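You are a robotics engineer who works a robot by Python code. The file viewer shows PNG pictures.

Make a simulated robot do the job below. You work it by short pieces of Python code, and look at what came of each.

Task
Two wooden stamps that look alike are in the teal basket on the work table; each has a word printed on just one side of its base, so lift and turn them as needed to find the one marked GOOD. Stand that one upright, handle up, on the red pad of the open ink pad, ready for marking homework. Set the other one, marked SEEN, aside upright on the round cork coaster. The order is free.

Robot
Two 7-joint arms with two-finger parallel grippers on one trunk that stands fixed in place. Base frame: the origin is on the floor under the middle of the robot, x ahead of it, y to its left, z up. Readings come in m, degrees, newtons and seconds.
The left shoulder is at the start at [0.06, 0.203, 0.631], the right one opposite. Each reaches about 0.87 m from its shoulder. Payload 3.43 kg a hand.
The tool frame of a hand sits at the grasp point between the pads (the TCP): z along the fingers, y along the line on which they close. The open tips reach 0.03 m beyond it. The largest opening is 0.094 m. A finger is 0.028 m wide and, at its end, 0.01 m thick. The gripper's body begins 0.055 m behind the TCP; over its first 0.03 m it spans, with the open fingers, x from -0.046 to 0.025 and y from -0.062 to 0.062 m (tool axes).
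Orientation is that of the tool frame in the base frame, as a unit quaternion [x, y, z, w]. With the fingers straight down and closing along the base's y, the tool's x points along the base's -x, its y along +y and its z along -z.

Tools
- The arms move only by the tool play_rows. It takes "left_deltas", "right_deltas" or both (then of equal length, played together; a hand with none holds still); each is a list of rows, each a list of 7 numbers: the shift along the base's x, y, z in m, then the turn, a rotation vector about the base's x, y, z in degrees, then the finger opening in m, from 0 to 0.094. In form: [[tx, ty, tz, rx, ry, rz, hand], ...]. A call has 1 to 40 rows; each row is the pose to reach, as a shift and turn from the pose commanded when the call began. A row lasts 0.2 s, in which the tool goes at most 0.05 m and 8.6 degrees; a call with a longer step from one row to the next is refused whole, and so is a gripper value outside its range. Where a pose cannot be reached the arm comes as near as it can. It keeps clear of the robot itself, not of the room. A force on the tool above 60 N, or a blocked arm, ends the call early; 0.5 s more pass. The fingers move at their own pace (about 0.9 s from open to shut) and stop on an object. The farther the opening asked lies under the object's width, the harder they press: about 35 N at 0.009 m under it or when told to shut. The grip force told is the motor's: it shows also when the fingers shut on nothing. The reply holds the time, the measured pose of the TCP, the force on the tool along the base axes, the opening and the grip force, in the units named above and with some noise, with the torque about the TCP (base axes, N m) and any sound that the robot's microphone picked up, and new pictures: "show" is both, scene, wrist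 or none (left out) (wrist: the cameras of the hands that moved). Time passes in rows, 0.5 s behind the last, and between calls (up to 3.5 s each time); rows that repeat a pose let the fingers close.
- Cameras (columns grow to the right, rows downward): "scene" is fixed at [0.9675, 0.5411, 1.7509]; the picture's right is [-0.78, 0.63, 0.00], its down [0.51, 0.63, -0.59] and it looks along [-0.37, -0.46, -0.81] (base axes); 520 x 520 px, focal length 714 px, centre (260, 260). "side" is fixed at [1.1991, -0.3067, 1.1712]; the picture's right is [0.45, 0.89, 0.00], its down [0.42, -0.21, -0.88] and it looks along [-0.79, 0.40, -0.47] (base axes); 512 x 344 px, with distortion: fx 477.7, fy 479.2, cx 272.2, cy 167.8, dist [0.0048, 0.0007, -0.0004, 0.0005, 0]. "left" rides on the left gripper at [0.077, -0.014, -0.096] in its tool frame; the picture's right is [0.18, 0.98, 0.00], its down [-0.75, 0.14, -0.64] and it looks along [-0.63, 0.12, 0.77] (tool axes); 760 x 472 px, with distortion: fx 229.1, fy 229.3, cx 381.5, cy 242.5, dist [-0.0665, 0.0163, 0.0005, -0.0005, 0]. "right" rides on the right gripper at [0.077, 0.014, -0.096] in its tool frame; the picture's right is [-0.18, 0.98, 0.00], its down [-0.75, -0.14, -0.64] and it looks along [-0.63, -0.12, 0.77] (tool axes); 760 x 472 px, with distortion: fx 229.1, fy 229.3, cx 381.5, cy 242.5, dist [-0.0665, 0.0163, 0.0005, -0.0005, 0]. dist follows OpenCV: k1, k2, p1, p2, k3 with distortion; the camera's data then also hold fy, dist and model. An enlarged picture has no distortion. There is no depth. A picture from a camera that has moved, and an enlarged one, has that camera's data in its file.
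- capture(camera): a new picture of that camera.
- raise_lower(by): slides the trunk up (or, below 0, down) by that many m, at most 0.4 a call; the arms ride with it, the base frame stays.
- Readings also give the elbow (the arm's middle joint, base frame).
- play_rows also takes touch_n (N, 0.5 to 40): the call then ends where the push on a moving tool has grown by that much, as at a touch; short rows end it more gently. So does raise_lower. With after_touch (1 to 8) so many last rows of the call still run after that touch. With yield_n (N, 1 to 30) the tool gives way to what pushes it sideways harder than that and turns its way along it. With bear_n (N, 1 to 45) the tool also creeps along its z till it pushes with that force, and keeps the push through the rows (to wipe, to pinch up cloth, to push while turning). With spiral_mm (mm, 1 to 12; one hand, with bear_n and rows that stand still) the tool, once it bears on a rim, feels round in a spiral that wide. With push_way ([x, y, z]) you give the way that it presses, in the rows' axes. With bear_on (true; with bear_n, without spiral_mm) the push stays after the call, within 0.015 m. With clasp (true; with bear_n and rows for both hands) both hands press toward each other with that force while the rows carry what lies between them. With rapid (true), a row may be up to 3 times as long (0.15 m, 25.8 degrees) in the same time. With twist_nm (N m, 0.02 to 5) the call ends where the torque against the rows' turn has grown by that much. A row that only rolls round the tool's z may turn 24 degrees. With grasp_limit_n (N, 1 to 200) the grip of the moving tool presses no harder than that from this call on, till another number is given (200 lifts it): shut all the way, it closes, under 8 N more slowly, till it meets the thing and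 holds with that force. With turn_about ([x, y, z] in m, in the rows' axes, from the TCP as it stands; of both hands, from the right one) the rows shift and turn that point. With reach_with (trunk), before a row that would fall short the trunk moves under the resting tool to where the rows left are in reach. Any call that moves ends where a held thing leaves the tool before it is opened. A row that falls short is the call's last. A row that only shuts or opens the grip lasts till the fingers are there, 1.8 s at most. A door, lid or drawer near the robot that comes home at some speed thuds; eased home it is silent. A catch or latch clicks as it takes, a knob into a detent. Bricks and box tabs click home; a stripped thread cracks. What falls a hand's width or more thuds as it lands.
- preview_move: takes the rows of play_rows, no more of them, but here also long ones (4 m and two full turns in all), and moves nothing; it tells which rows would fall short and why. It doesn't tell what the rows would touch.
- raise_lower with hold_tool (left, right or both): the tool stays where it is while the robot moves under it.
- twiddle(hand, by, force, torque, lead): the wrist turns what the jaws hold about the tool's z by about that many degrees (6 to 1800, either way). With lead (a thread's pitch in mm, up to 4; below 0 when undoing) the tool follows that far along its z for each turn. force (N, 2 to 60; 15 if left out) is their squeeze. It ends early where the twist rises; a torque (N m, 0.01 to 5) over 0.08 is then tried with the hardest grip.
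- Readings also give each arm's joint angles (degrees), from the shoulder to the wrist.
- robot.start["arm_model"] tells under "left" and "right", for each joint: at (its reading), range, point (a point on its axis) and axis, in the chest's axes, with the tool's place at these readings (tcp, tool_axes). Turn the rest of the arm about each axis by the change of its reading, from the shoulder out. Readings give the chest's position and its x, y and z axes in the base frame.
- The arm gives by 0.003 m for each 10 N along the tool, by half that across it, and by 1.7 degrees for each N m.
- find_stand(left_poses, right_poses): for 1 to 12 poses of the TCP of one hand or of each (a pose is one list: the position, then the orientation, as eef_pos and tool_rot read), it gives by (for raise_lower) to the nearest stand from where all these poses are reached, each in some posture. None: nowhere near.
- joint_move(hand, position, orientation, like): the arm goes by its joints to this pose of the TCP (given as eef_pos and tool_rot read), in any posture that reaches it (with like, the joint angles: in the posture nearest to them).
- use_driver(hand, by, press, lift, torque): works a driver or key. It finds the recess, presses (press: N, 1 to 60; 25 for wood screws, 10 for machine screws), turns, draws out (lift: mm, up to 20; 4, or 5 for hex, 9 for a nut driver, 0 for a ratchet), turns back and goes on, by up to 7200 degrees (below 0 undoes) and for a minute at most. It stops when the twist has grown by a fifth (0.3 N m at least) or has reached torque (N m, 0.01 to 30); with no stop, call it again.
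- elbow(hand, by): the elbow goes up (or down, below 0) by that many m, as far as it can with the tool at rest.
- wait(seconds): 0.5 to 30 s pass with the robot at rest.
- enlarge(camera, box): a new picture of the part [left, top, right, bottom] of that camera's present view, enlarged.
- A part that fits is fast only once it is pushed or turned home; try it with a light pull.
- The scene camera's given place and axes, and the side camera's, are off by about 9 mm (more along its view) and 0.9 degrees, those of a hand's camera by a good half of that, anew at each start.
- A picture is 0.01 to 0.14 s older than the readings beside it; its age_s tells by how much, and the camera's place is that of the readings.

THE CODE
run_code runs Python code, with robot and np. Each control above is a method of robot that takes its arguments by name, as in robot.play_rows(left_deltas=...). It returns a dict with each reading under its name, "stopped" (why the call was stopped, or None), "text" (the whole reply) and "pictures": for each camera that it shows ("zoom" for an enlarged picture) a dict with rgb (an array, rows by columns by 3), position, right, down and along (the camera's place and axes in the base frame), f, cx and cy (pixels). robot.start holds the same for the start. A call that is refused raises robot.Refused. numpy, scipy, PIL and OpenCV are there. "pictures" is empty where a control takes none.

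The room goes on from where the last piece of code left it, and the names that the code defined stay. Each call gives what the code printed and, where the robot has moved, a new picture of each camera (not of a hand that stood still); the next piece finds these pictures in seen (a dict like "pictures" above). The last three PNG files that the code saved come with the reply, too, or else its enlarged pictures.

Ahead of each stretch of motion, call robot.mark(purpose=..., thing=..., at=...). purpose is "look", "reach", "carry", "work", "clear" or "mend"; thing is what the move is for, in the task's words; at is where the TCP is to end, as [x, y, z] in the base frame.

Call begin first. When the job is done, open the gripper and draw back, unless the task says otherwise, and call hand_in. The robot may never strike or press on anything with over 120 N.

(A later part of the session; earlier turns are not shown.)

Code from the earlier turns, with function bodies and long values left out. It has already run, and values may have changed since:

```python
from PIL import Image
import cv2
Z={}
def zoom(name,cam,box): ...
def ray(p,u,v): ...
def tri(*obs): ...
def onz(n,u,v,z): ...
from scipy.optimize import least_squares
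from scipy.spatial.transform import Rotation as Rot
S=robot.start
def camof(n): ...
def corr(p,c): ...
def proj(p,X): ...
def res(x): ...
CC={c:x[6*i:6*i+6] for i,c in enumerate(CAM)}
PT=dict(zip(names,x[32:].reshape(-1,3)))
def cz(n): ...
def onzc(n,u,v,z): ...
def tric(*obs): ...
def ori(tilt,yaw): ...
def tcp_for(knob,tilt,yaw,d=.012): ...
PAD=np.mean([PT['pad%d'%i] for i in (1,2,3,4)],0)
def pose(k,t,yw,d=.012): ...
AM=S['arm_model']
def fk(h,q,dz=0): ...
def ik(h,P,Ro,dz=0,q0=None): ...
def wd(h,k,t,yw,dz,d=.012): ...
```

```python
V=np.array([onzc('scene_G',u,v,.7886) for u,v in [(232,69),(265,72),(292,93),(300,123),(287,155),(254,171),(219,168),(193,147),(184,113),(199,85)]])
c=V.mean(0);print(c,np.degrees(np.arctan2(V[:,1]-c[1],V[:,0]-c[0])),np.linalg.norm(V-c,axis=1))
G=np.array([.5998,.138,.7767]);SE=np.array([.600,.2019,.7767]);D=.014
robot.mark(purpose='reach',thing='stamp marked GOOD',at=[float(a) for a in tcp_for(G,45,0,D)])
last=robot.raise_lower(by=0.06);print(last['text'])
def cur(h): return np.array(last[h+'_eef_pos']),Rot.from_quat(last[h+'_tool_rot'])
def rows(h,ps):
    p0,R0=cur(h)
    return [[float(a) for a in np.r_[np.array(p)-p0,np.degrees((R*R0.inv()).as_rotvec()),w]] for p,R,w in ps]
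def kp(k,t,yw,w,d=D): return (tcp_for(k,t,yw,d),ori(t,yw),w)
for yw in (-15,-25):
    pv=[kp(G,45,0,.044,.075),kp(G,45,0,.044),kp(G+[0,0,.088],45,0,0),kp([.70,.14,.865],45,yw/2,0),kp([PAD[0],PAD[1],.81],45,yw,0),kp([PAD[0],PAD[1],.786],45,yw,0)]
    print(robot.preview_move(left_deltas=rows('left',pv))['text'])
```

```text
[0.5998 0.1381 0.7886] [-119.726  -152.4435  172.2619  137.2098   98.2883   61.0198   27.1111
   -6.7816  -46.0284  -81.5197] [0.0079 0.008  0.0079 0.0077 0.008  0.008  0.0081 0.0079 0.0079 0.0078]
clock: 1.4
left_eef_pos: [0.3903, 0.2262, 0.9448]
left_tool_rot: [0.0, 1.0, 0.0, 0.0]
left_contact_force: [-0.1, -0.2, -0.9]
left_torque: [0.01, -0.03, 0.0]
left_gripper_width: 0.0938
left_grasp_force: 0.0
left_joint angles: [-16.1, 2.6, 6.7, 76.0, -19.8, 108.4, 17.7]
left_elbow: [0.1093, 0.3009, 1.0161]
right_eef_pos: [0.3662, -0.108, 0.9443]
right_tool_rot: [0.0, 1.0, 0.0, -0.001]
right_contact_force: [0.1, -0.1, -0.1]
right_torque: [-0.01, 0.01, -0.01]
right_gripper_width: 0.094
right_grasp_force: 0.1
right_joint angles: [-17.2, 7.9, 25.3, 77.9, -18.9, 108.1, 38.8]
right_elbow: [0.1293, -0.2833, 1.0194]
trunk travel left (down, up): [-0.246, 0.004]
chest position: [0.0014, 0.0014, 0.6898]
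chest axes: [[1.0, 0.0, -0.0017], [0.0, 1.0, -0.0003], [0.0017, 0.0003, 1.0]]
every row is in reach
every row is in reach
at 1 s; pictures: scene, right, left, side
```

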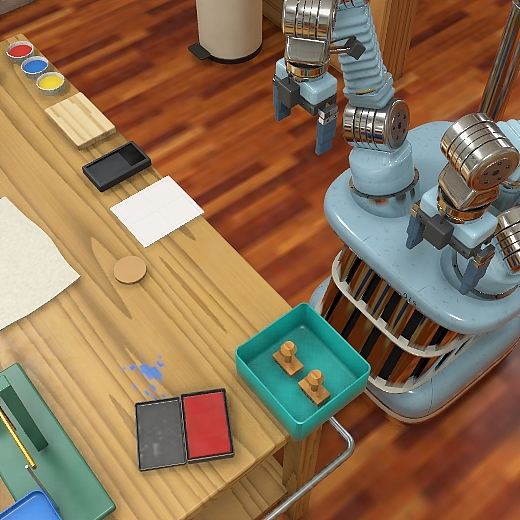

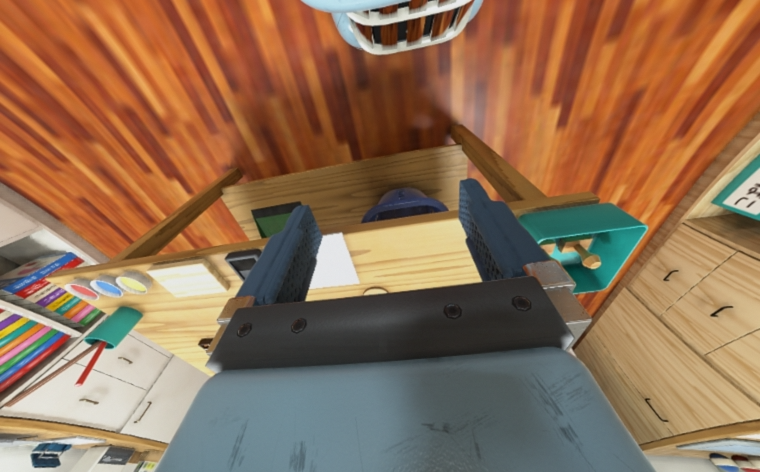

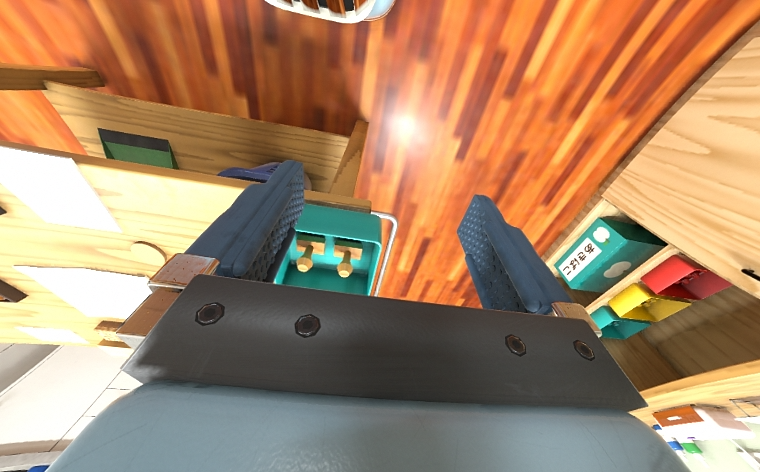

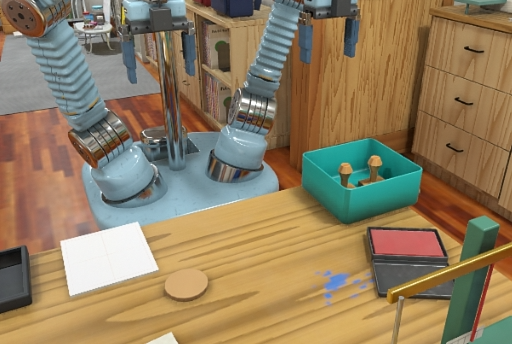

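```python
from math import comb
def ease(s): return .5-.5*np.cos(np.pi*np.clip(s,0,1))
def bez(P,s):
    n=len(P)-1;return sum(comb(n,i)*s**i*(1-s)**(n-i)*np.array(p,float) for i,p in enumerate(P))
def brief(r):
    print('stopped',r['stopped'])
    print('\n'.join(l for l in r['text'].split('\n') if not l.startswith('chest axes')))
YG=-9
p0,_=cur('left');p1=tcp_for(G,45,YG,.07);pm=tcp_for(G,45,YG,.16)
N=12;ps=[]
for i in range(1,N+1):
    s=ease(i/N);ps.append((bez([p0,pm,p1],s),ori(45*s,YG*s),.094+(.046-.094)*s))
rw=rows('left',ps);pv=robot.preview_move(left_deltas=rw)['text'];print(pv)
if pv.startswith('every'):
    robot.mark(purpose='reach',thing='stamp marked GOOD',at=[float(a) for a in tcp_for(G,45,YG,D)])
    last=robot.play_rows(left_deltas=rw);brief(last)
    zoom('left_g1','left',[290,90,490,290])
    zoom('side_g1','side',[290,90,430,200])
    zoom('scene_g1','scene',[250,260,380,390])
    for n in ('left_g1','side_g1','scene_g1'):
        p,R=cur('left')
        print(n,proj(cz(n),PT['Gtop']),proj(cz(n),PT['Stop']),[proj(cz(n),p+R.apply([-.0136,sy*(last['left_gripper_width']/2+.001),.0303])) for sy in(-1,1)])
```

```text
every row is in reach
stopped None
clock: 5.0
left_eef_pos: [0.5492, 0.1448, 0.8285]
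left_tool_rot: [0.072, 0.921, -0.033, 0.381]
left_contact_force: [-0.7, -0.1, 0.1]
left_torque: [-0.02, -0.04, 0.0]
left_gripper_width: 0.0462
left_grasp_force: 0.0
left_joint angles: [-15.3, 4.2, 5.5, 107.9, -41.9, 34.6, 31.6]
left_elbow: [0.1167, 0.2988, 1.0163]
right_eef_pos: [0.3663, -0.1073, 0.9452]
right_tool_rot: [0.0, 1.0, 0.0, -0.001]
right_contact_force: [0.2, 0.3, -0.4]
right_torque: [0.04, 0.02, 0.04]
right_gripper_width: 0.094
right_grasp_force: 0.0
right_joint angles: [-17.3, 8.0, 25.4, 77.8, -18.9, 108.1, 39.0]
right_elbow: [0.1324, -0.2803, 1.0177]
left joints allow a turn about the tool's z of: [200.0, -140.0]
trunk travel left (down, up): [-0.246, 0.004]
chest position: [0.0014, 0.0013, 0.6898]
left_g1 [364.2067 234.5678] [570.2289 261.7334] [array([264.9561, 296.972 ]), array([441.4319, 324.8656])]
side_g1 [210.337  234.9174] [304.503  211.6063] [array([156.0961, 179.6635]), array([235.8438, 168.9955])]
scene_g1 [155.746  341.3071] [264.3569 457.1695] [array([168.3492, 232.4501]), array([234.3858, 327.4904])]
at 5 s; pictures: scene, left, side, 141_zoom.png, 142_zoom.png, 143_zoom.png
```

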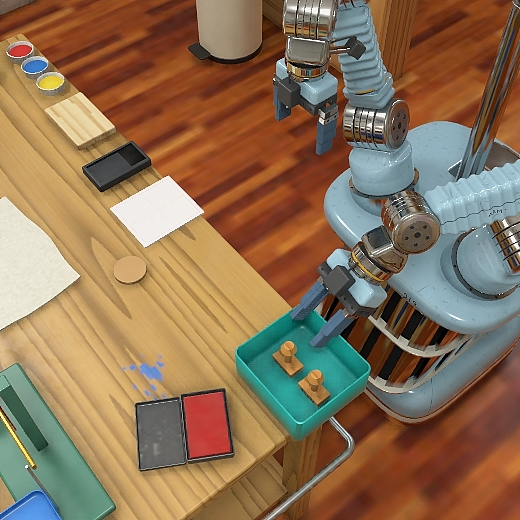

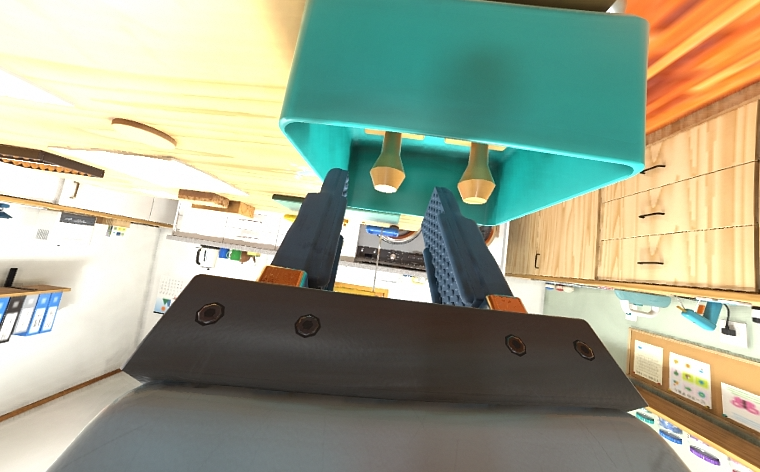

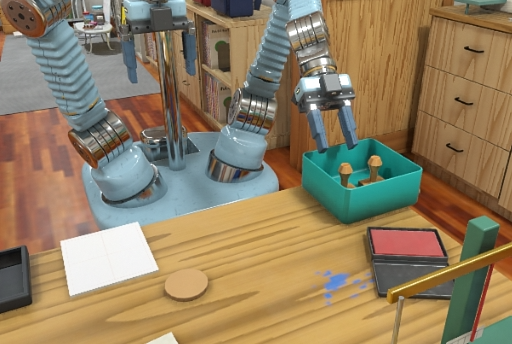

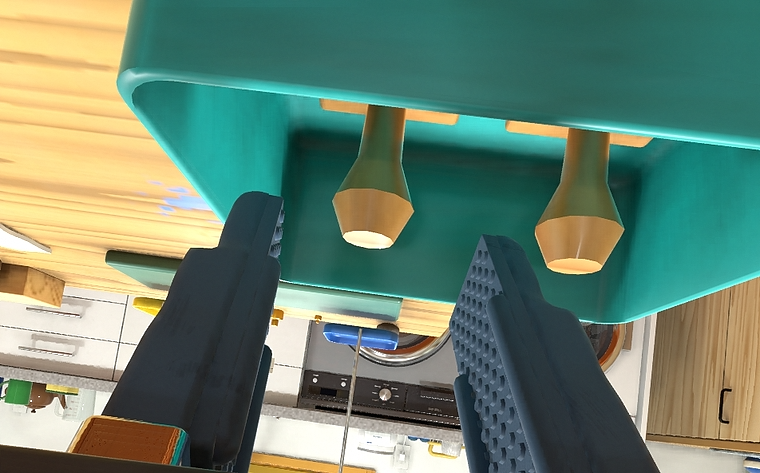

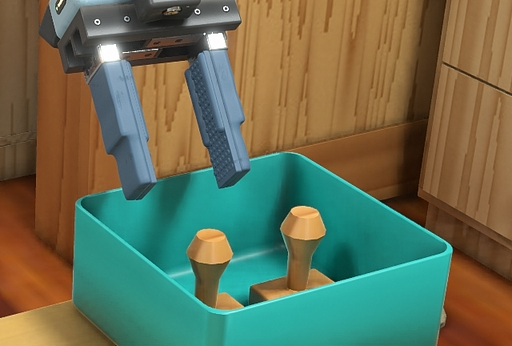

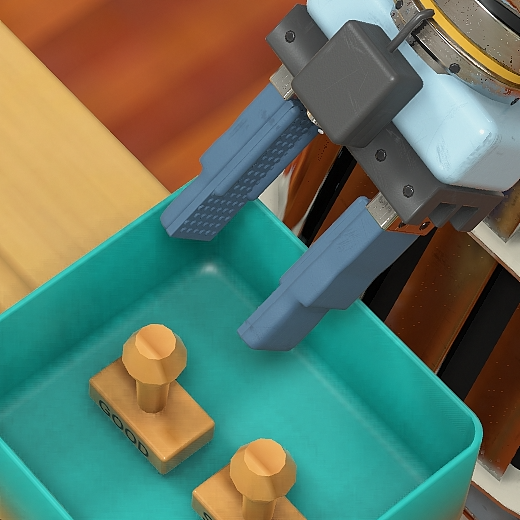

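```python
p0,_=cur('left');p1=tcp_for(G+[0,0,.0005],45,YG,D)
N=6;ps=[(p0+(p1-p0)*ease(i/N),ori(45,YG),.046) for i in range(1,N+1)]+[(p1,ori(45,YG),0.0)]
robot.mark(purpose='reach',thing='stamp marked GOOD',at=[float(a) for a in p1])
last=robot.play_rows(left_deltas=rows('left',ps),grasp_limit_n=20);brief(last);print(p1)
zoom('left_g2','left',[290,90,490,290])
zoom('side_g2','side',[290,110,430,220])
zoom('scene_g2','scene',[250,280,380,410])
```

```text
stopped None
clock: 8.0
left_eef_pos: [0.591, 0.14, 0.7861]
left_tool_rot: [0.074, 0.921, -0.028, 0.381]
left_contact_force: [-0.5, -0.2, 0.2]
left_torque: [0.01, -0.02, -0.01]
left_gripper_width: 0.0245
left_grasp_force: 20.4
left_joint angles: [-14.7, 12.0, 3.2, 105.8, -47.7, 28.9, 36.0]
left_elbow: [0.1629, 0.2864, 1.0095]
right_eef_pos: [0.3664, -0.1073, 0.9452]
right_tool_rot: [0.0, 1.0, 0.0, -0.001]
right_contact_force: [0.7, -0.4, 0.7]
right_torque: [0.02, -0.01, -0.01]
right_gripper_width: 0.094
right_grasp_force: 0.1
right_joint angles: [-17.3, 7.9, 25.4, 77.8, -18.9, 108.1, 39.0]
right_elbow: [0.1324, -0.2803, 1.0177]
left joints allow a turn about the tool's z of: [220.0, -230.0]
trunk travel left (down, up): [-0.246, 0.004]
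chest position: [0.0016, 0.0013, 0.6898]
[0.59   0.1395 0.7871]
at 8 s; pictures: scene, left, side, 146_zoom.png, 147_zoom.png, 148_zoom.png
```

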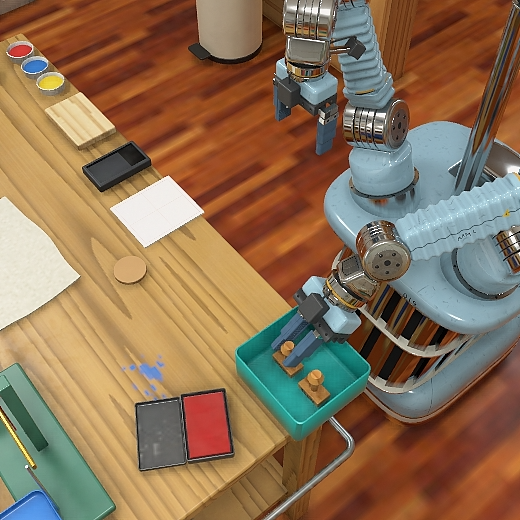

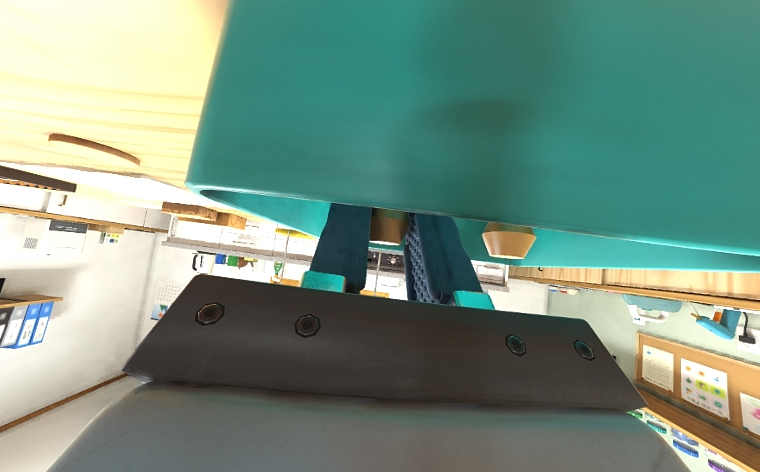

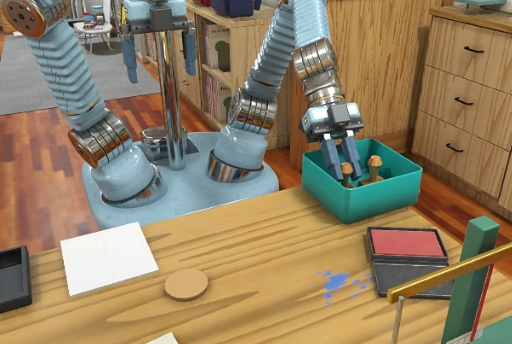

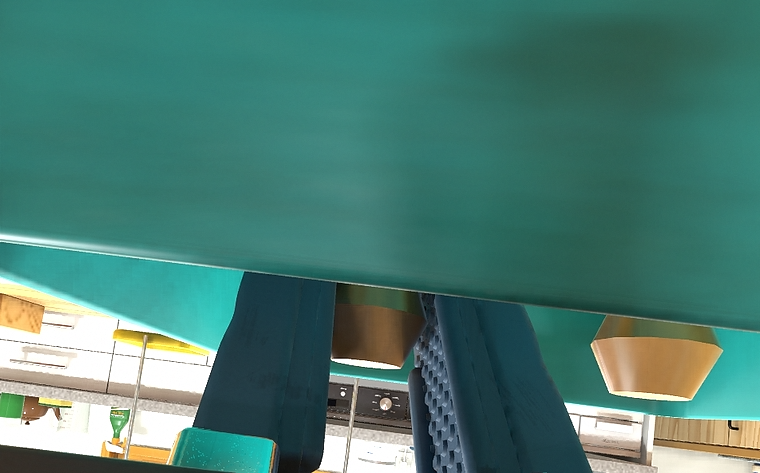

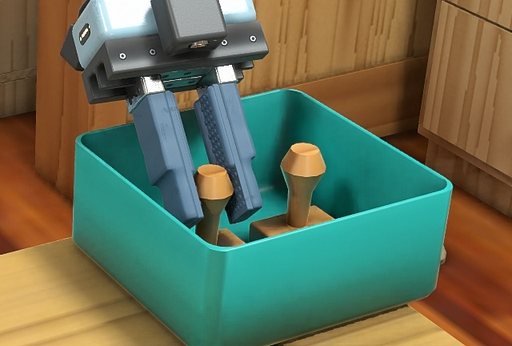

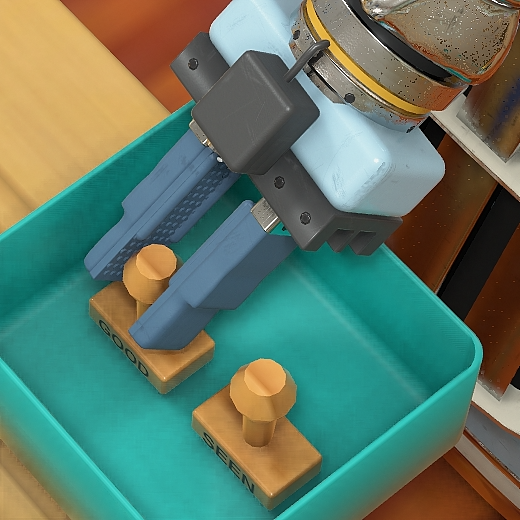

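```python
from scipy.interpolate import CubicSpline
def curve(W):
    W=np.array(W,float);t=np.r_[0,np.cumsum(np.linalg.norm(np.diff(W,axis=0),axis=1))];return CubicSpline(t/t[-1],W,bc_type='natural')
pg,Rg=cur('left');offG=Rg.inv().apply(G-pg);print(offG)
def held(k,dy,R0,off,w=0.):
    R=Rot.from_euler('z',dy,degrees=True)*R0;return (np.array(k)-R.apply(off),R,w)
DYG=-18
cs=curve([G,[.602,.138,.82],[.625,.138,.857],[.67,.139,.866],[.715,.14,.853],[.750,.1405,.824],[PAD[0],PAD[1],.800]])
N=18;ps=[held(cs(ease(i/N)),DYG*ease((ease(i/N)-.2)/.8),Rg,offG) for i in range(1,N+1)]
rw=rows('left',ps);pv=robot.preview_move(left_deltas=rw)['text'];print(pv)
if pv.startswith('every'):
    robot.mark(purpose='carry',thing='stamp marked GOOD',at=[float(a) for a in held([PAD[0],PAD[1],.786],DYG,Rg,offG)[0]])
    last=robot.play_rows(left_deltas=rw);brief(last);print(ps[-1][0])
    zoom('left_g3','left',[250,60,530,290])
    zoom('side_g3','side',[320,150,490,280])
    zoom('scene_g3','scene',[160,320,330,490])
```

```text
[ 0.0003 -0.0006  0.013 ]
every row is in reach
stopped None
clock: 12.1
left_eef_pos: [0.7556, 0.1476, 0.8084]
left_tool_rot: [0.217, 0.899, -0.087, 0.371]
left_contact_force: [0.1, 0.8, 0.1]
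left_torque: [-0.01, 0.0, 0.02]
left_gripper_width: 0.0245
left_grasp_force: 20.5
left_joint angles: [0.0, 41.7, 18.3, 52.7, -20.0, 48.4, -16.8]
left_elbow: [0.3128, 0.2737, 0.9165]
right_eef_pos: [0.3664, -0.1072, 0.9452]
right_tool_rot: [0.0, 1.0, 0.0, -0.001]
right_contact_force: [-0.5, -0.9, 0.4]
right_torque: [0.04, 0.02, -0.03]
right_gripper_width: 0.094
right_grasp_force: 0.1
right_joint angles: [-17.3, 7.8, 25.4, 77.9, -18.9, 108.1, 39.0]
right_elbow: [0.1319, -0.2821, 1.0199]
left joints allow a turn about the tool's z of: [170.0, -210.0]
trunk travel left (down, up): [-0.246, 0.004]
chest position: [0.0016, -0.0017, 0.6905]
[0.756  0.1453 0.8094]
at 12 s; pictures: scene, left, side, 152_zoom.png, 153_zoom.png, 154_zoom.png
```

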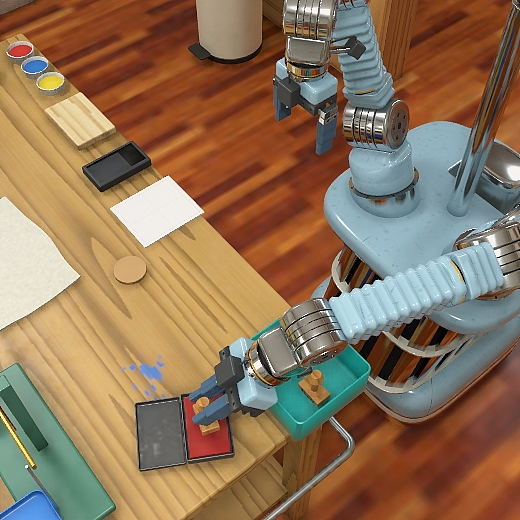

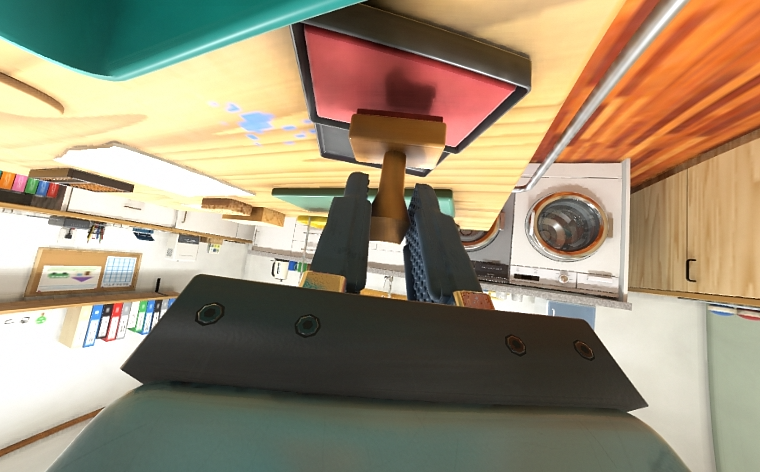

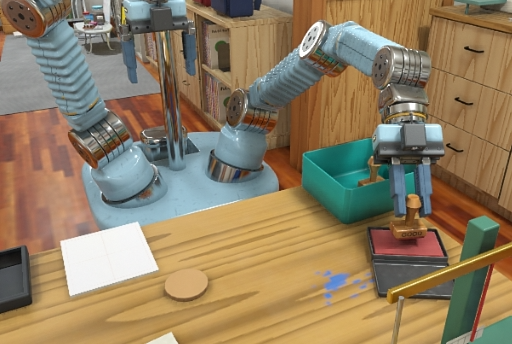

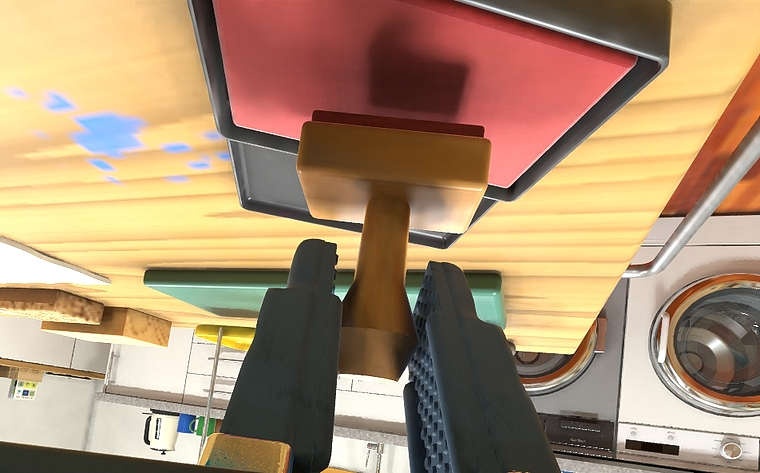

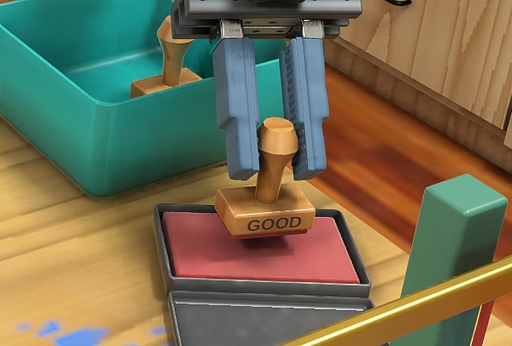

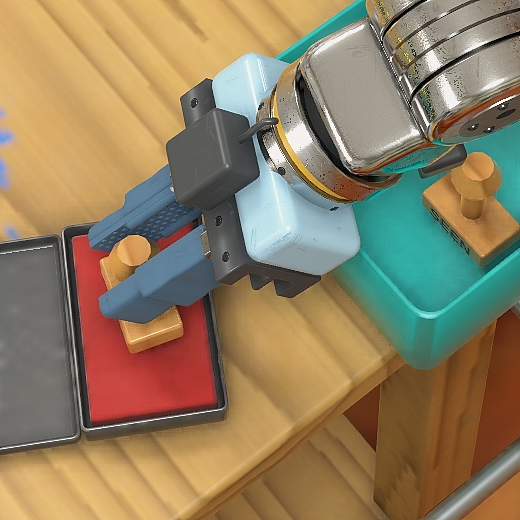

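```python
print('top',tric(('scene_g3',133,250),('side_g3',277,123)))
print('stem foot',tric(('left_g3',388,204),('side_g3',267,199)))
print('base fr top',tric(('scene_g3',129,345),('side_g3',314,209),('left_g3',463,232)))
print('base fl top',tric(('side_g3',233,214),('left_g3',312,217)))
print('base br top',tric(('scene_g3',183,327),('left_g3',486,185)))
print('base bl top',tric(('side_g3',219,189),('left_g3',297,167)))
print('pad',[proj(cz('left_g3'),PT['pad%d'%i]) for i in (1,2,3,4)])
print('cam',cz('left_g3')['position'],Z['left_g3']['position'])
p,R=cur('left');k=p+R.apply(offG);print(k,np.degrees((R*Rg.inv()).as_rotvec()))
for h in (.052,.054,.056):
    print(h,[proj(cz('left_g3'),k+Rot.from_euler('z',DYG,degrees=True).apply([-.012,sy*.022,-h])) for sy in(-1,1)])
```

```text
top (array([0.7637, 0.1414, 0.8125]), array([0.0006, 0.0006]))
stem foot (array([0.7655, 0.1403, 0.7647]), array([0.0001, 0.0001]))
base fr top (array([0.7838, 0.159 , 0.764 ]), array([0.001 , 0.0009, 0.0009]))
base fl top (array([0.7694, 0.114 , 0.7654]), array([0.0007, 0.0007]))
base br top (array([0.7583, 0.1682, 0.7643]), array([0.0009, 0.0009]))
base bl top (array([0.7454, 0.1225, 0.7646]), array([0.0004, 0.0004]))
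pad [array([232.0284, 114.3738]), array([203.8112, -85.7647]), array([644.8313,  47.6502]), array([509.5792, 182.8418])]
cam [0.6526 0.1813 0.8245] [0.6389 0.1886 0.823 ]
[0.7633 0.143  0.799 ] [  0.0308   0.1369 -17.9586]
0.052 [array([319.4717,  99.9964]), array([494.7154, 118.1401])]
0.054 [array([320.5809,  92.6055]), array([495.5637, 110.5969])]
0.056 [array([321.6865,  85.2377]), array([496.4094, 103.0777])]
at 12 s; pictures: none, as the robot has not moved
```

```python
p,R=cur('left')
robot.mark(purpose='carry',thing='stamp marked GOOD',at=[float(a) for a in p+[-.001,0,-.018]])
rw=[[-.001*min(1,d/.012),0,-d,0,0,0,0] for d in (.004,.008,.012,.0145,.016,.0172,.0184,.0196,.0208,.022)]
last=robot.play_rows(left_deltas=rw,touch_n=2.5);brief(last)
zoom('left_g4','left',[250,60,530,290])
zoom('side_g4','side',[350,180,470,270])
zoom('scene_g4','scene',[160,320,330,490])
```

```text
stopped stopped in row 6 (left hand): the force on the tool changed by as much as was asked; the commanded pose now lies on the row's line, as far along as the tool got
clock: 13.8
left_eef_pos: [0.7546, 0.145, 0.7952]
left_tool_rot: [0.217, 0.899, -0.087, 0.371]
left_contact_force: [-0.7, -0.2, -0.6]
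left_torque: [0.0, 0.0, 0.0]
left_gripper_width: 0.0245
left_grasp_force: 20.2
left_joint angles: [0.7, 41.2, 18.0, 56.0, -20.0, 45.7, -16.5]
left_elbow: [0.3133, 0.2772, 0.9151]
right_eef_pos: [0.3664, -0.1072, 0.9451]
right_tool_rot: [0.0, 1.0, 0.0, -0.001]
right_contact_force: [-0.1, -0.3, 0.8]
right_torque: [-0.01, 0.02, -0.01]
right_gripper_width: 0.094
right_grasp_force: 0.1
right_joint angles: [-17.3, 7.9, 25.4, 77.9, -18.9, 108.2, 39.0]
right_elbow: [0.1319, -0.2821, 1.0199]
left joints allow a turn about the tool's z of: [170.0, -210.0]
trunk travel left (down, up): [-0.247, 0.003]
chest position: [0.0015, -0.0018, 0.6905]
stopped in row 6 (left hand): the force on the tool changed by as much as was asked; the commanded pose now lies on the row's line, as far along as the tool got
at 14 s; pictures: scene, left, side, 157_zoom.png, 158_zoom.png, 159_zoom.png
```

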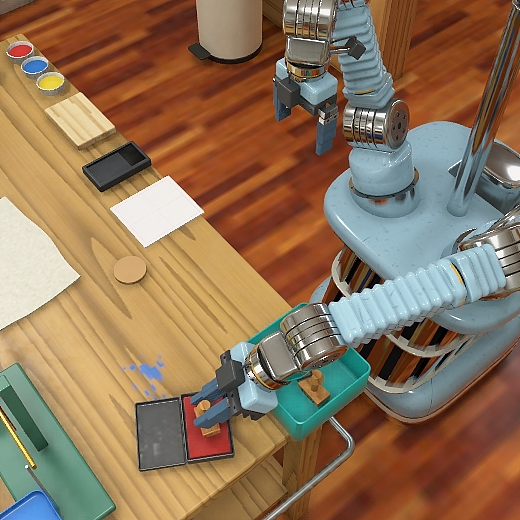

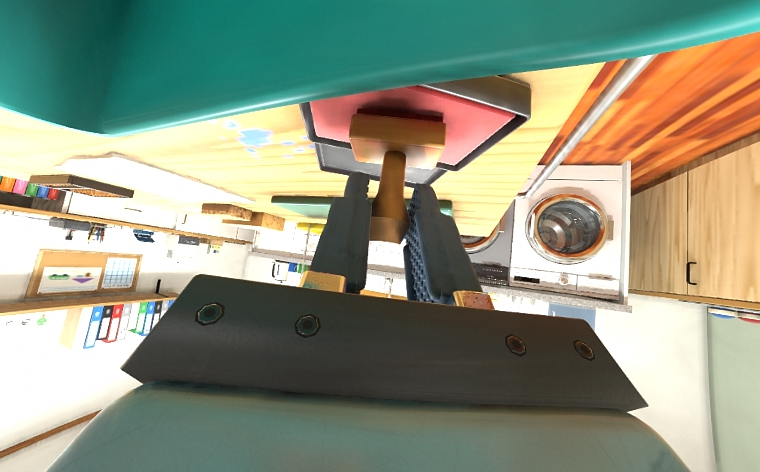

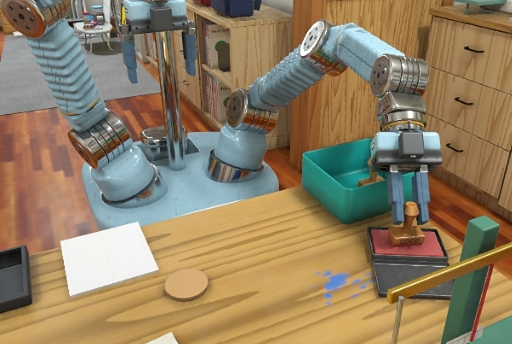

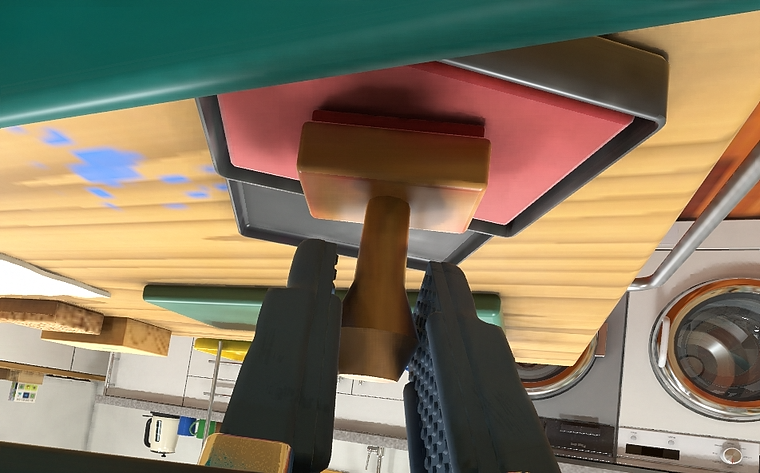

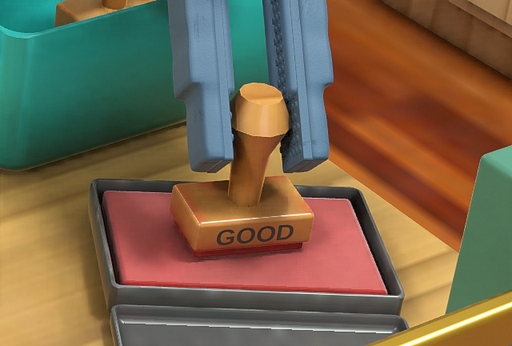

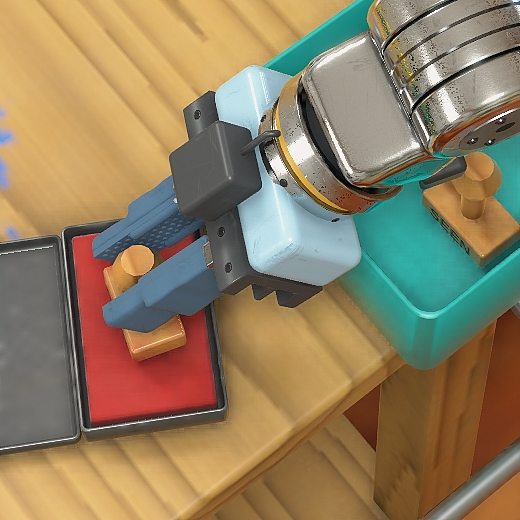

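```python
print('top',tric(('scene_g4',138.5,260.5),('side_g4',261,93)))
print('base fr top',tric(('scene_g4',134,354),('side_g4',313,214),('left_g4',463,232)))
print('base fl top',tric(('side_g4',195,221),('left_g4',312,217)))
print('base br top',tric(('scene_g4',186,336),('left_g4',486,185)))
print('base bl top',tric(('side_g4',174,185),('left_g4',297,167)))
print('pad1',tric(('left_g4',232,165),('left_g3',233,123),('scene_p',254,118),('side_p',110,150)))
print('pad3',tric(('left_g4',634,118),('left_g3',637,62),('scene_p',460,357),('side_p',339,65)))
print('pad4',tric(('left_g4',506,224),('left_g3',506,188),('scene_p',281,381),('side_p',377,157)))
zoom('left_g5','left',[340,85,460,160])
zoom('side_g5','side',[382,218,436,254])
a=Z['left_g3']['rgb'][90:400,270:520];b=Z['left_g4']['rgb'][90:400,270:520]
Image.fromarray(cv2.resize(np.hstack([a,b]).astype(np.uint8),None,fx=2,fy=2,interpolation=cv2.INTER_CUBIC)).save('cmp.png')
Image.fromarray(Z['left_g5']['rgb'].astype(np.uint8)).save('l5.png');Image.fromarray(Z['side_g5']['rgb'].astype(np.uint8)).save('s5.png')
```

```text
top (array([0.7621, 0.1417, 0.7983]), array([0.0002, 0.0002]))
base fr top (array([0.7822, 0.1591, 0.7502]), array([0.001 , 0.0008, 0.0009]))
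base fl top (array([0.7674, 0.114 , 0.7515]), array([0.0011, 0.0011]))
base br top (array([0.757 , 0.1679, 0.7506]), array([0.0007, 0.0007]))
base bl top (array([0.7436, 0.1221, 0.7507]), array([0.0003, 0.0003]))
pad1 (array([0.7665, 0.0817, 0.7325]), array([0.0011, 0.0006, 0.0009, 0.0014]))
pad3 (array([0.763 , 0.1988, 0.7324]), array([0.0005, 0.0008, 0.0014, 0.0008]))
pad4 (array([0.8156, 0.1679, 0.7332]), array([0.0004, 0.0009, 0.0008, 0.0005]))
at 14 s; pictures: cmp.png, l5.png, s5.png
```

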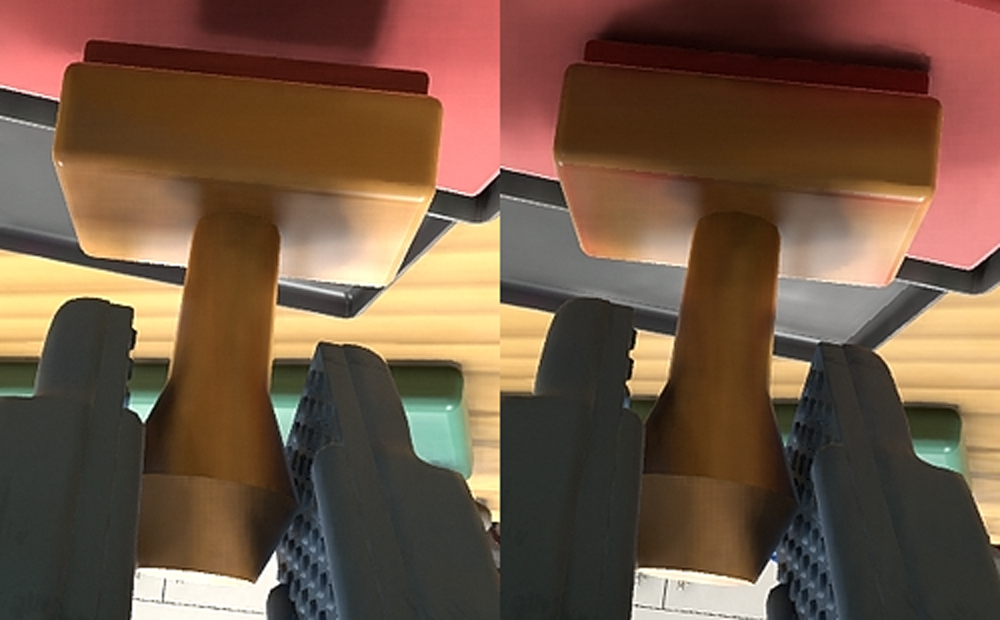

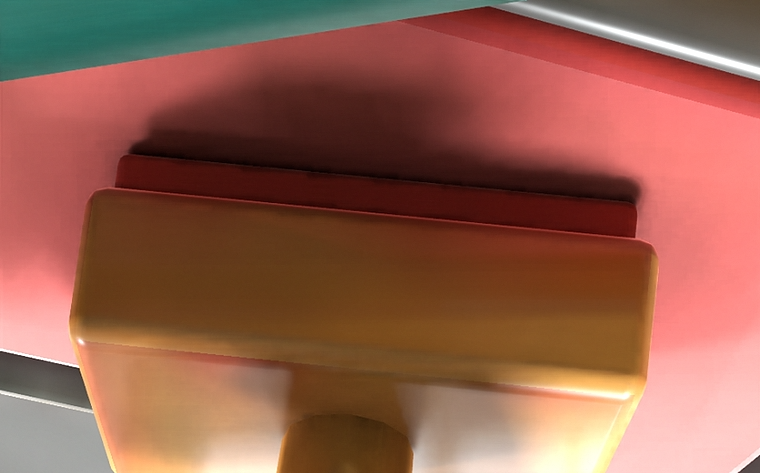

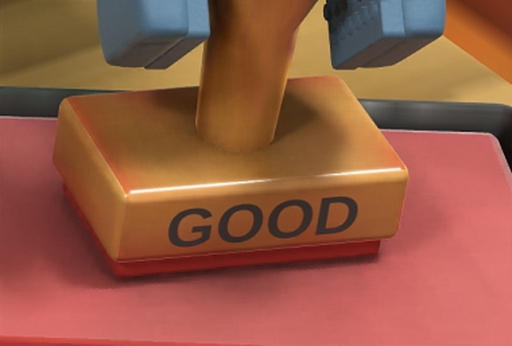

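```python
print('cabinet foot',onzc('side0',292,165,0),onzc('side0',410,160,0))
p0,R0=cur('left');zt=R0.apply([0,0,1]);PK=np.array([.44,.34,.94])
N=15;ps=[(p0+[0,0,-.0005],R0,.05)]*1
ps=[(p0,R0,.05)]
for i in range(1,N+1):
    s=ease(i/N);u=ease((s-.2)/.8)
    Rr=Rot.from_rotvec((ori(20,0)*R0.inv()).as_rotvec()*u)*R0
    ps.append((bez([p0,p0-.15*zt+[0,0,.02],PK],s),Rr,.05+.044*u))
rw=rows('left',ps);pv=robot.preview_move(left_deltas=rw)['text'];print(pv)
if pv.startswith('every'):
    robot.mark(purpose='clear',thing='stamp marked GOOD',at=[float(a) for a in PK])
    last=robot.play_rows(left_deltas=rw);brief(last)
    zoom('side_g6','side',[350,180,470,270])
    zoom('scene_S','scene',[292,363,337,408])
```

```text
cabinet foot [-0.7625  0.7939  0.    ] [-0.5284  1.3928  0.    ]
every row is in reach
stopped None
clock: 18.2
left_eef_pos: [0.4408, 0.3417, 0.9394]
left_tool_rot: [0.003, 0.984, 0.001, 0.176]
left_contact_force: [0.1, -1.0, 0.2]
left_torque: [-0.04, -0.01, -0.05]
left_gripper_width: 0.0926
left_grasp_force: 0.1
left_joint angles: [4.3, -4.2, 7.8, 79.1, -19.6, 84.9, -2.1]
left_elbow: [0.0688, 0.3154, 1.017]
right_eef_pos: [0.3664, -0.1069, 0.9452]
right_tool_rot: [0.0, 1.0, 0.0, -0.001]
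right_contact_force: [0.8, -0.7, 1.4]
right_torque: [-0.06, 0.0, 0.02]
right_gripper_width: 0.094
right_grasp_force: 0.2
right_joint angles: [-17.3, 8.0, 25.4, 77.8, -18.9, 108.1, 39.0]
right_elbow: [0.1321, -0.2804, 1.0217]
left joints allow a turn about the tool's z of: [170.0, -170.0]
trunk travel left (down, up): [-0.247, 0.003]
chest position: [0.0014, -0.0, 0.6905]
at 18 s; pictures: scene, left, side, 165_zoom.png, 166_zoom.png
```

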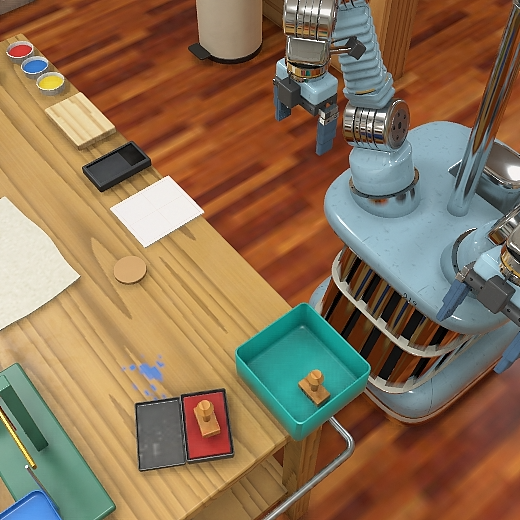

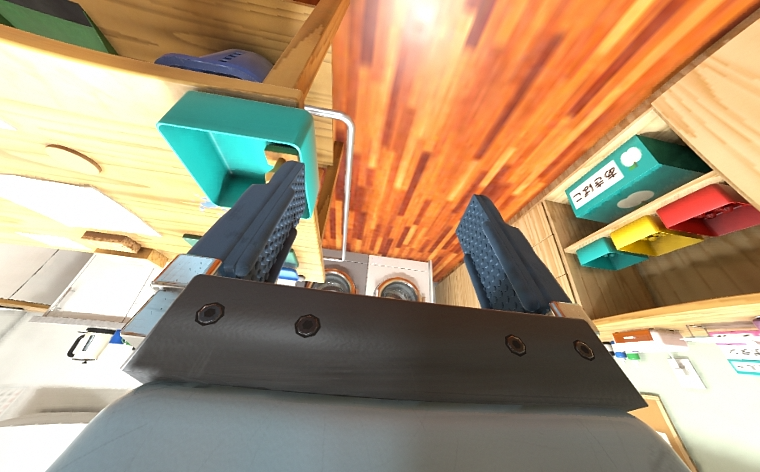

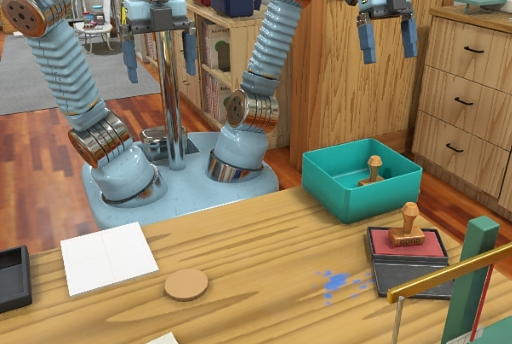

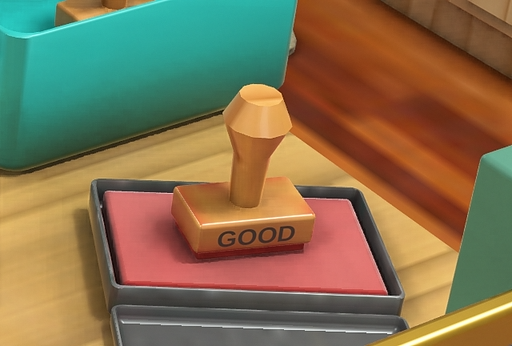

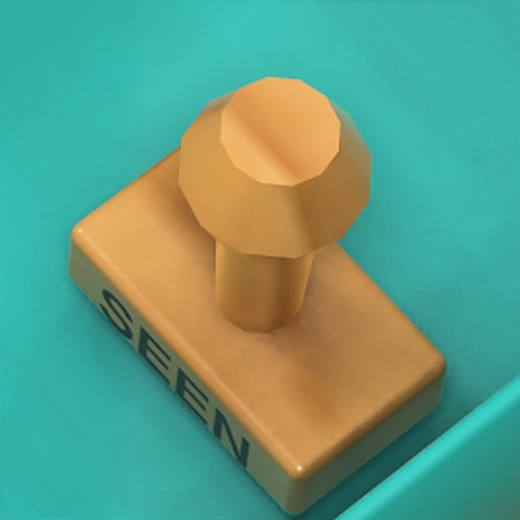

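```python
V=np.array([onzc('scene_S',u,v,.7887) for u,v in [(268,76),(304,80),(333,103),(341,136),(327,170),(294,186),(258,182),(229,159),(221,124),(237,93)]])
c=V.mean(0);print(c,np.degrees(np.arctan2(V[:,1]-c[1],V[:,0]-c[0])))
YS=27;CO=PT['coaster']
pv=[kp(SE,45,YS,.042,.07),kp(SE,45,YS,.042),kp(SE+[0,0,.085],45,YS,0),kp([.63,.05,.866],45,18,0),kp([CO[0],CO[1],.82],45,0,0),kp([CO[0],CO[1],.78],45,0,0)]
t1=robot.preview_move(right_deltas=rows('right',pv))['text'];print(t1)
p0,_=cur('right');p1=tcp_for(SE,45,YS,.07);pm=tcp_for(SE,45,YS,.16)
N=14;ps=[]
for i in range(1,N+1):
    s=ease(i/N);ps.append((bez([p0,pm,p1],s),ori(45*s,YS*s),.094+(.042-.094)*s))
rw=rows('right',ps);t2=robot.preview_move(right_deltas=rw)['text'];print(t2,np.linalg.norm(np.diff(np.array(rw)[:,:3],axis=0),axis=1).max())
if t1.startswith('every') and t2.startswith('every'):
    robot.mark(purpose='reach',thing='stamp marked SEEN',at=[float(a) for a in tcp_for(SE,45,YS,D)])
    last=robot.play_rows(right_deltas=rw);brief(last);print(p1)
    zoom('right_s1','right',[290,90,490,290])
    zoom('side_s1','side',[290,90,430,200])
    zoom('scene_s1','scene',[250,280,380,410])
    for n in ('right_s1','side_s1','scene_s1'):
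        p,R=cur('right')
        print(n,proj(cz(n),PT['Stop']),[proj(cz(n),p+R.apply([-.0136,sy*(last['right_gripper_width']/2+.001),.0303])) for sy in(-1,1)])
```

```text
[0.5998 0.2022 0.7887] [-119.0585 -153.0064  171.3166  135.6425   96.3781   60.4853   26.8349
   -8.4746  -45.9532  -83.5613]
every row is in reach
every row is in reach 0.046075756864734196
stopped None
clock: 22.3
left_eef_pos: [0.4409, 0.3421, 0.9394]
left_tool_rot: [0.0, 0.985, 0.001, 0.175]
left_contact_force: [-0.4, 0.5, -0.2]
left_torque: [0.01, 0.0, 0.03]
left_gripper_width: 0.0926
left_grasp_force: 0.0
left_joint angles: [4.3, -4.2, 7.8, 79.1, -19.7, 85.1, -1.7]
left_elbow: [0.0688, 0.3154, 1.017]
right_eef_pos: [0.5553, 0.1784, 0.8257]
right_tool_rot: [-0.216, 0.898, 0.087, 0.372]
right_contact_force: [-0.2, -0.8, -0.1]
right_torque: [0.0, 0.02, 0.03]
right_gripper_width: 0.0419
right_grasp_force: 0.2
right_joint angles: [-31.7, 38.3, 24.8, 78.4, -58.6, 49.2, 47.4]
right_elbow: [0.256, -0.1585, 0.9728]
right joints allow a turn about the tool's z of: [190.0, -220.0]
trunk travel left (down, up): [-0.247, 0.003]
chest position: [0.0017, 0.0005, 0.6908]
[0.5559 0.1794 0.8262]
right_s1 [375.2319 266.8087] [array([306.2328, 340.1902]), array([449.3001, 319.3379])]
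side_s1 [304.503  211.6063] [array([258.9137, 176.3975]), array([294.1312, 150.5527])]
scene_s1 [264.3569 377.1695] [array([231.4656, 281.1604]), array([340.9156, 324.1166])]
at 22 s; pictures: scene, right, side, 171_zoom.png, 172_zoom.png, 173_zoom.png
```

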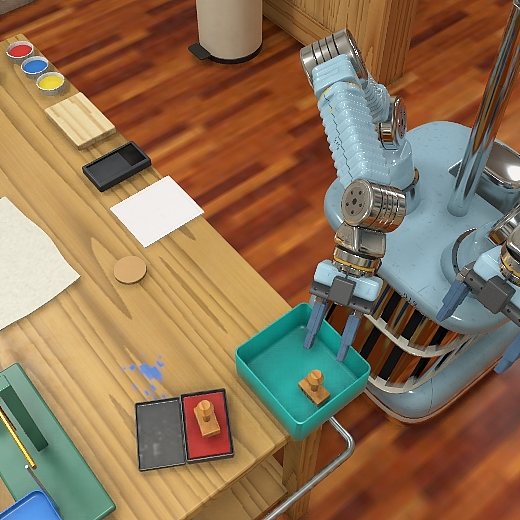

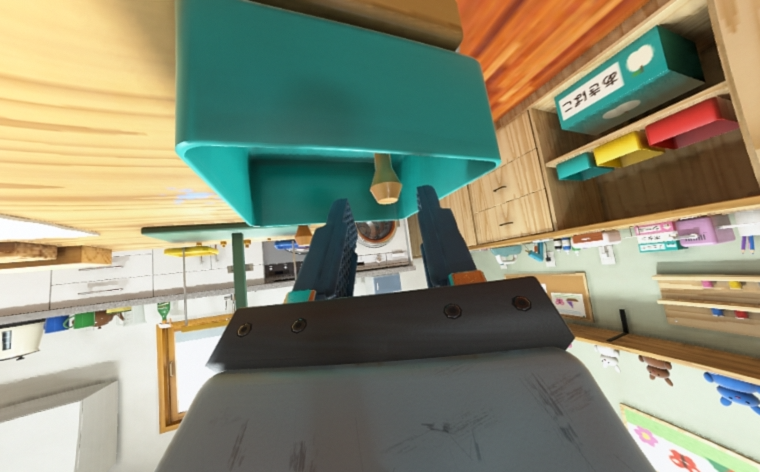

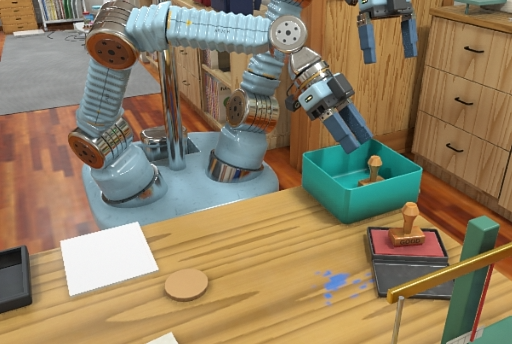

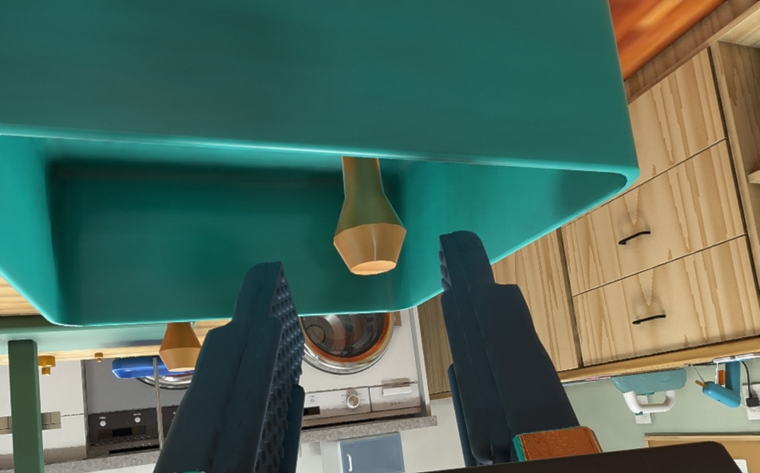

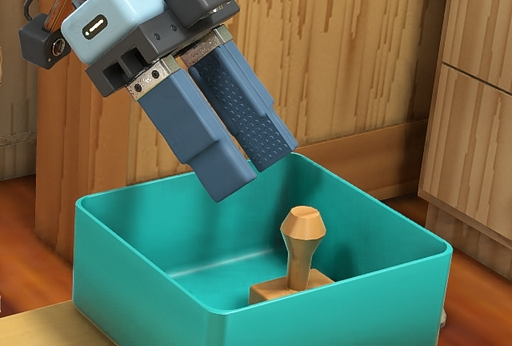

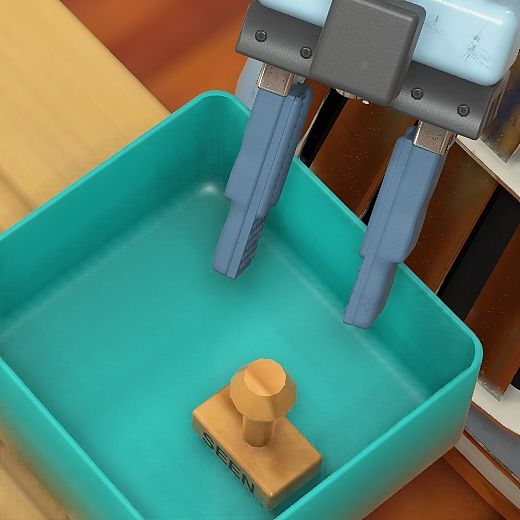

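```python
p0,_=cur('right');p1=tcp_for(SE,45,YS,D)
N=6;ps=[(p0+(p1-p0)*ease(i/N),ori(45,YS),.042) for i in range(1,N+1)]+[(p1,ori(45,YS),0.0)]
robot.mark(purpose='reach',thing='stamp marked SEEN',at=[float(a) for a in p1])
last=robot.play_rows(right_deltas=rows('right',ps),grasp_limit_n=20);brief(last);print(p1)
zoom('side_s2','side',[290,110,430,220])
zoom('scene_s2','scene',[250,300,380,430])
```

```text
stopped None
clock: 25.1
left_eef_pos: [0.4408, 0.342, 0.9395]
left_tool_rot: [0.001, 0.984, 0.001, 0.176]
left_contact_force: [0.1, 0.2, 0.5]
left_torque: [-0.05, -0.01, -0.03]
left_gripper_width: 0.0926
left_grasp_force: 0.0
left_joint angles: [4.2, -4.2, 7.8, 79.1, -19.7, 85.1, -1.7]
left_elbow: [0.0688, 0.3154, 1.017]
right_eef_pos: [0.5898, 0.197, 0.789]
right_tool_rot: [-0.214, 0.899, 0.092, 0.37]
right_contact_force: [-0.7, -0.2, 0.9]
right_torque: [0.02, 0.04, 0.02]
right_gripper_width: 0.0247
right_grasp_force: 17.2
right_joint angles: [-31.7, 45.5, 22.8, 72.8, -60.1, 46.1, 46.9]
right_elbow: [0.2838, -0.1324, 0.9477]
right joints allow a turn about the tool's z of: [190.0, -220.0]
trunk travel left (down, up): [-0.247, 0.003]
chest position: [0.0017, 0.0005, 0.6908]
[0.5912 0.1974 0.7866]
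at 25 s; pictures: scene, right, side, 176_zoom.png, 177_zoom.png
```

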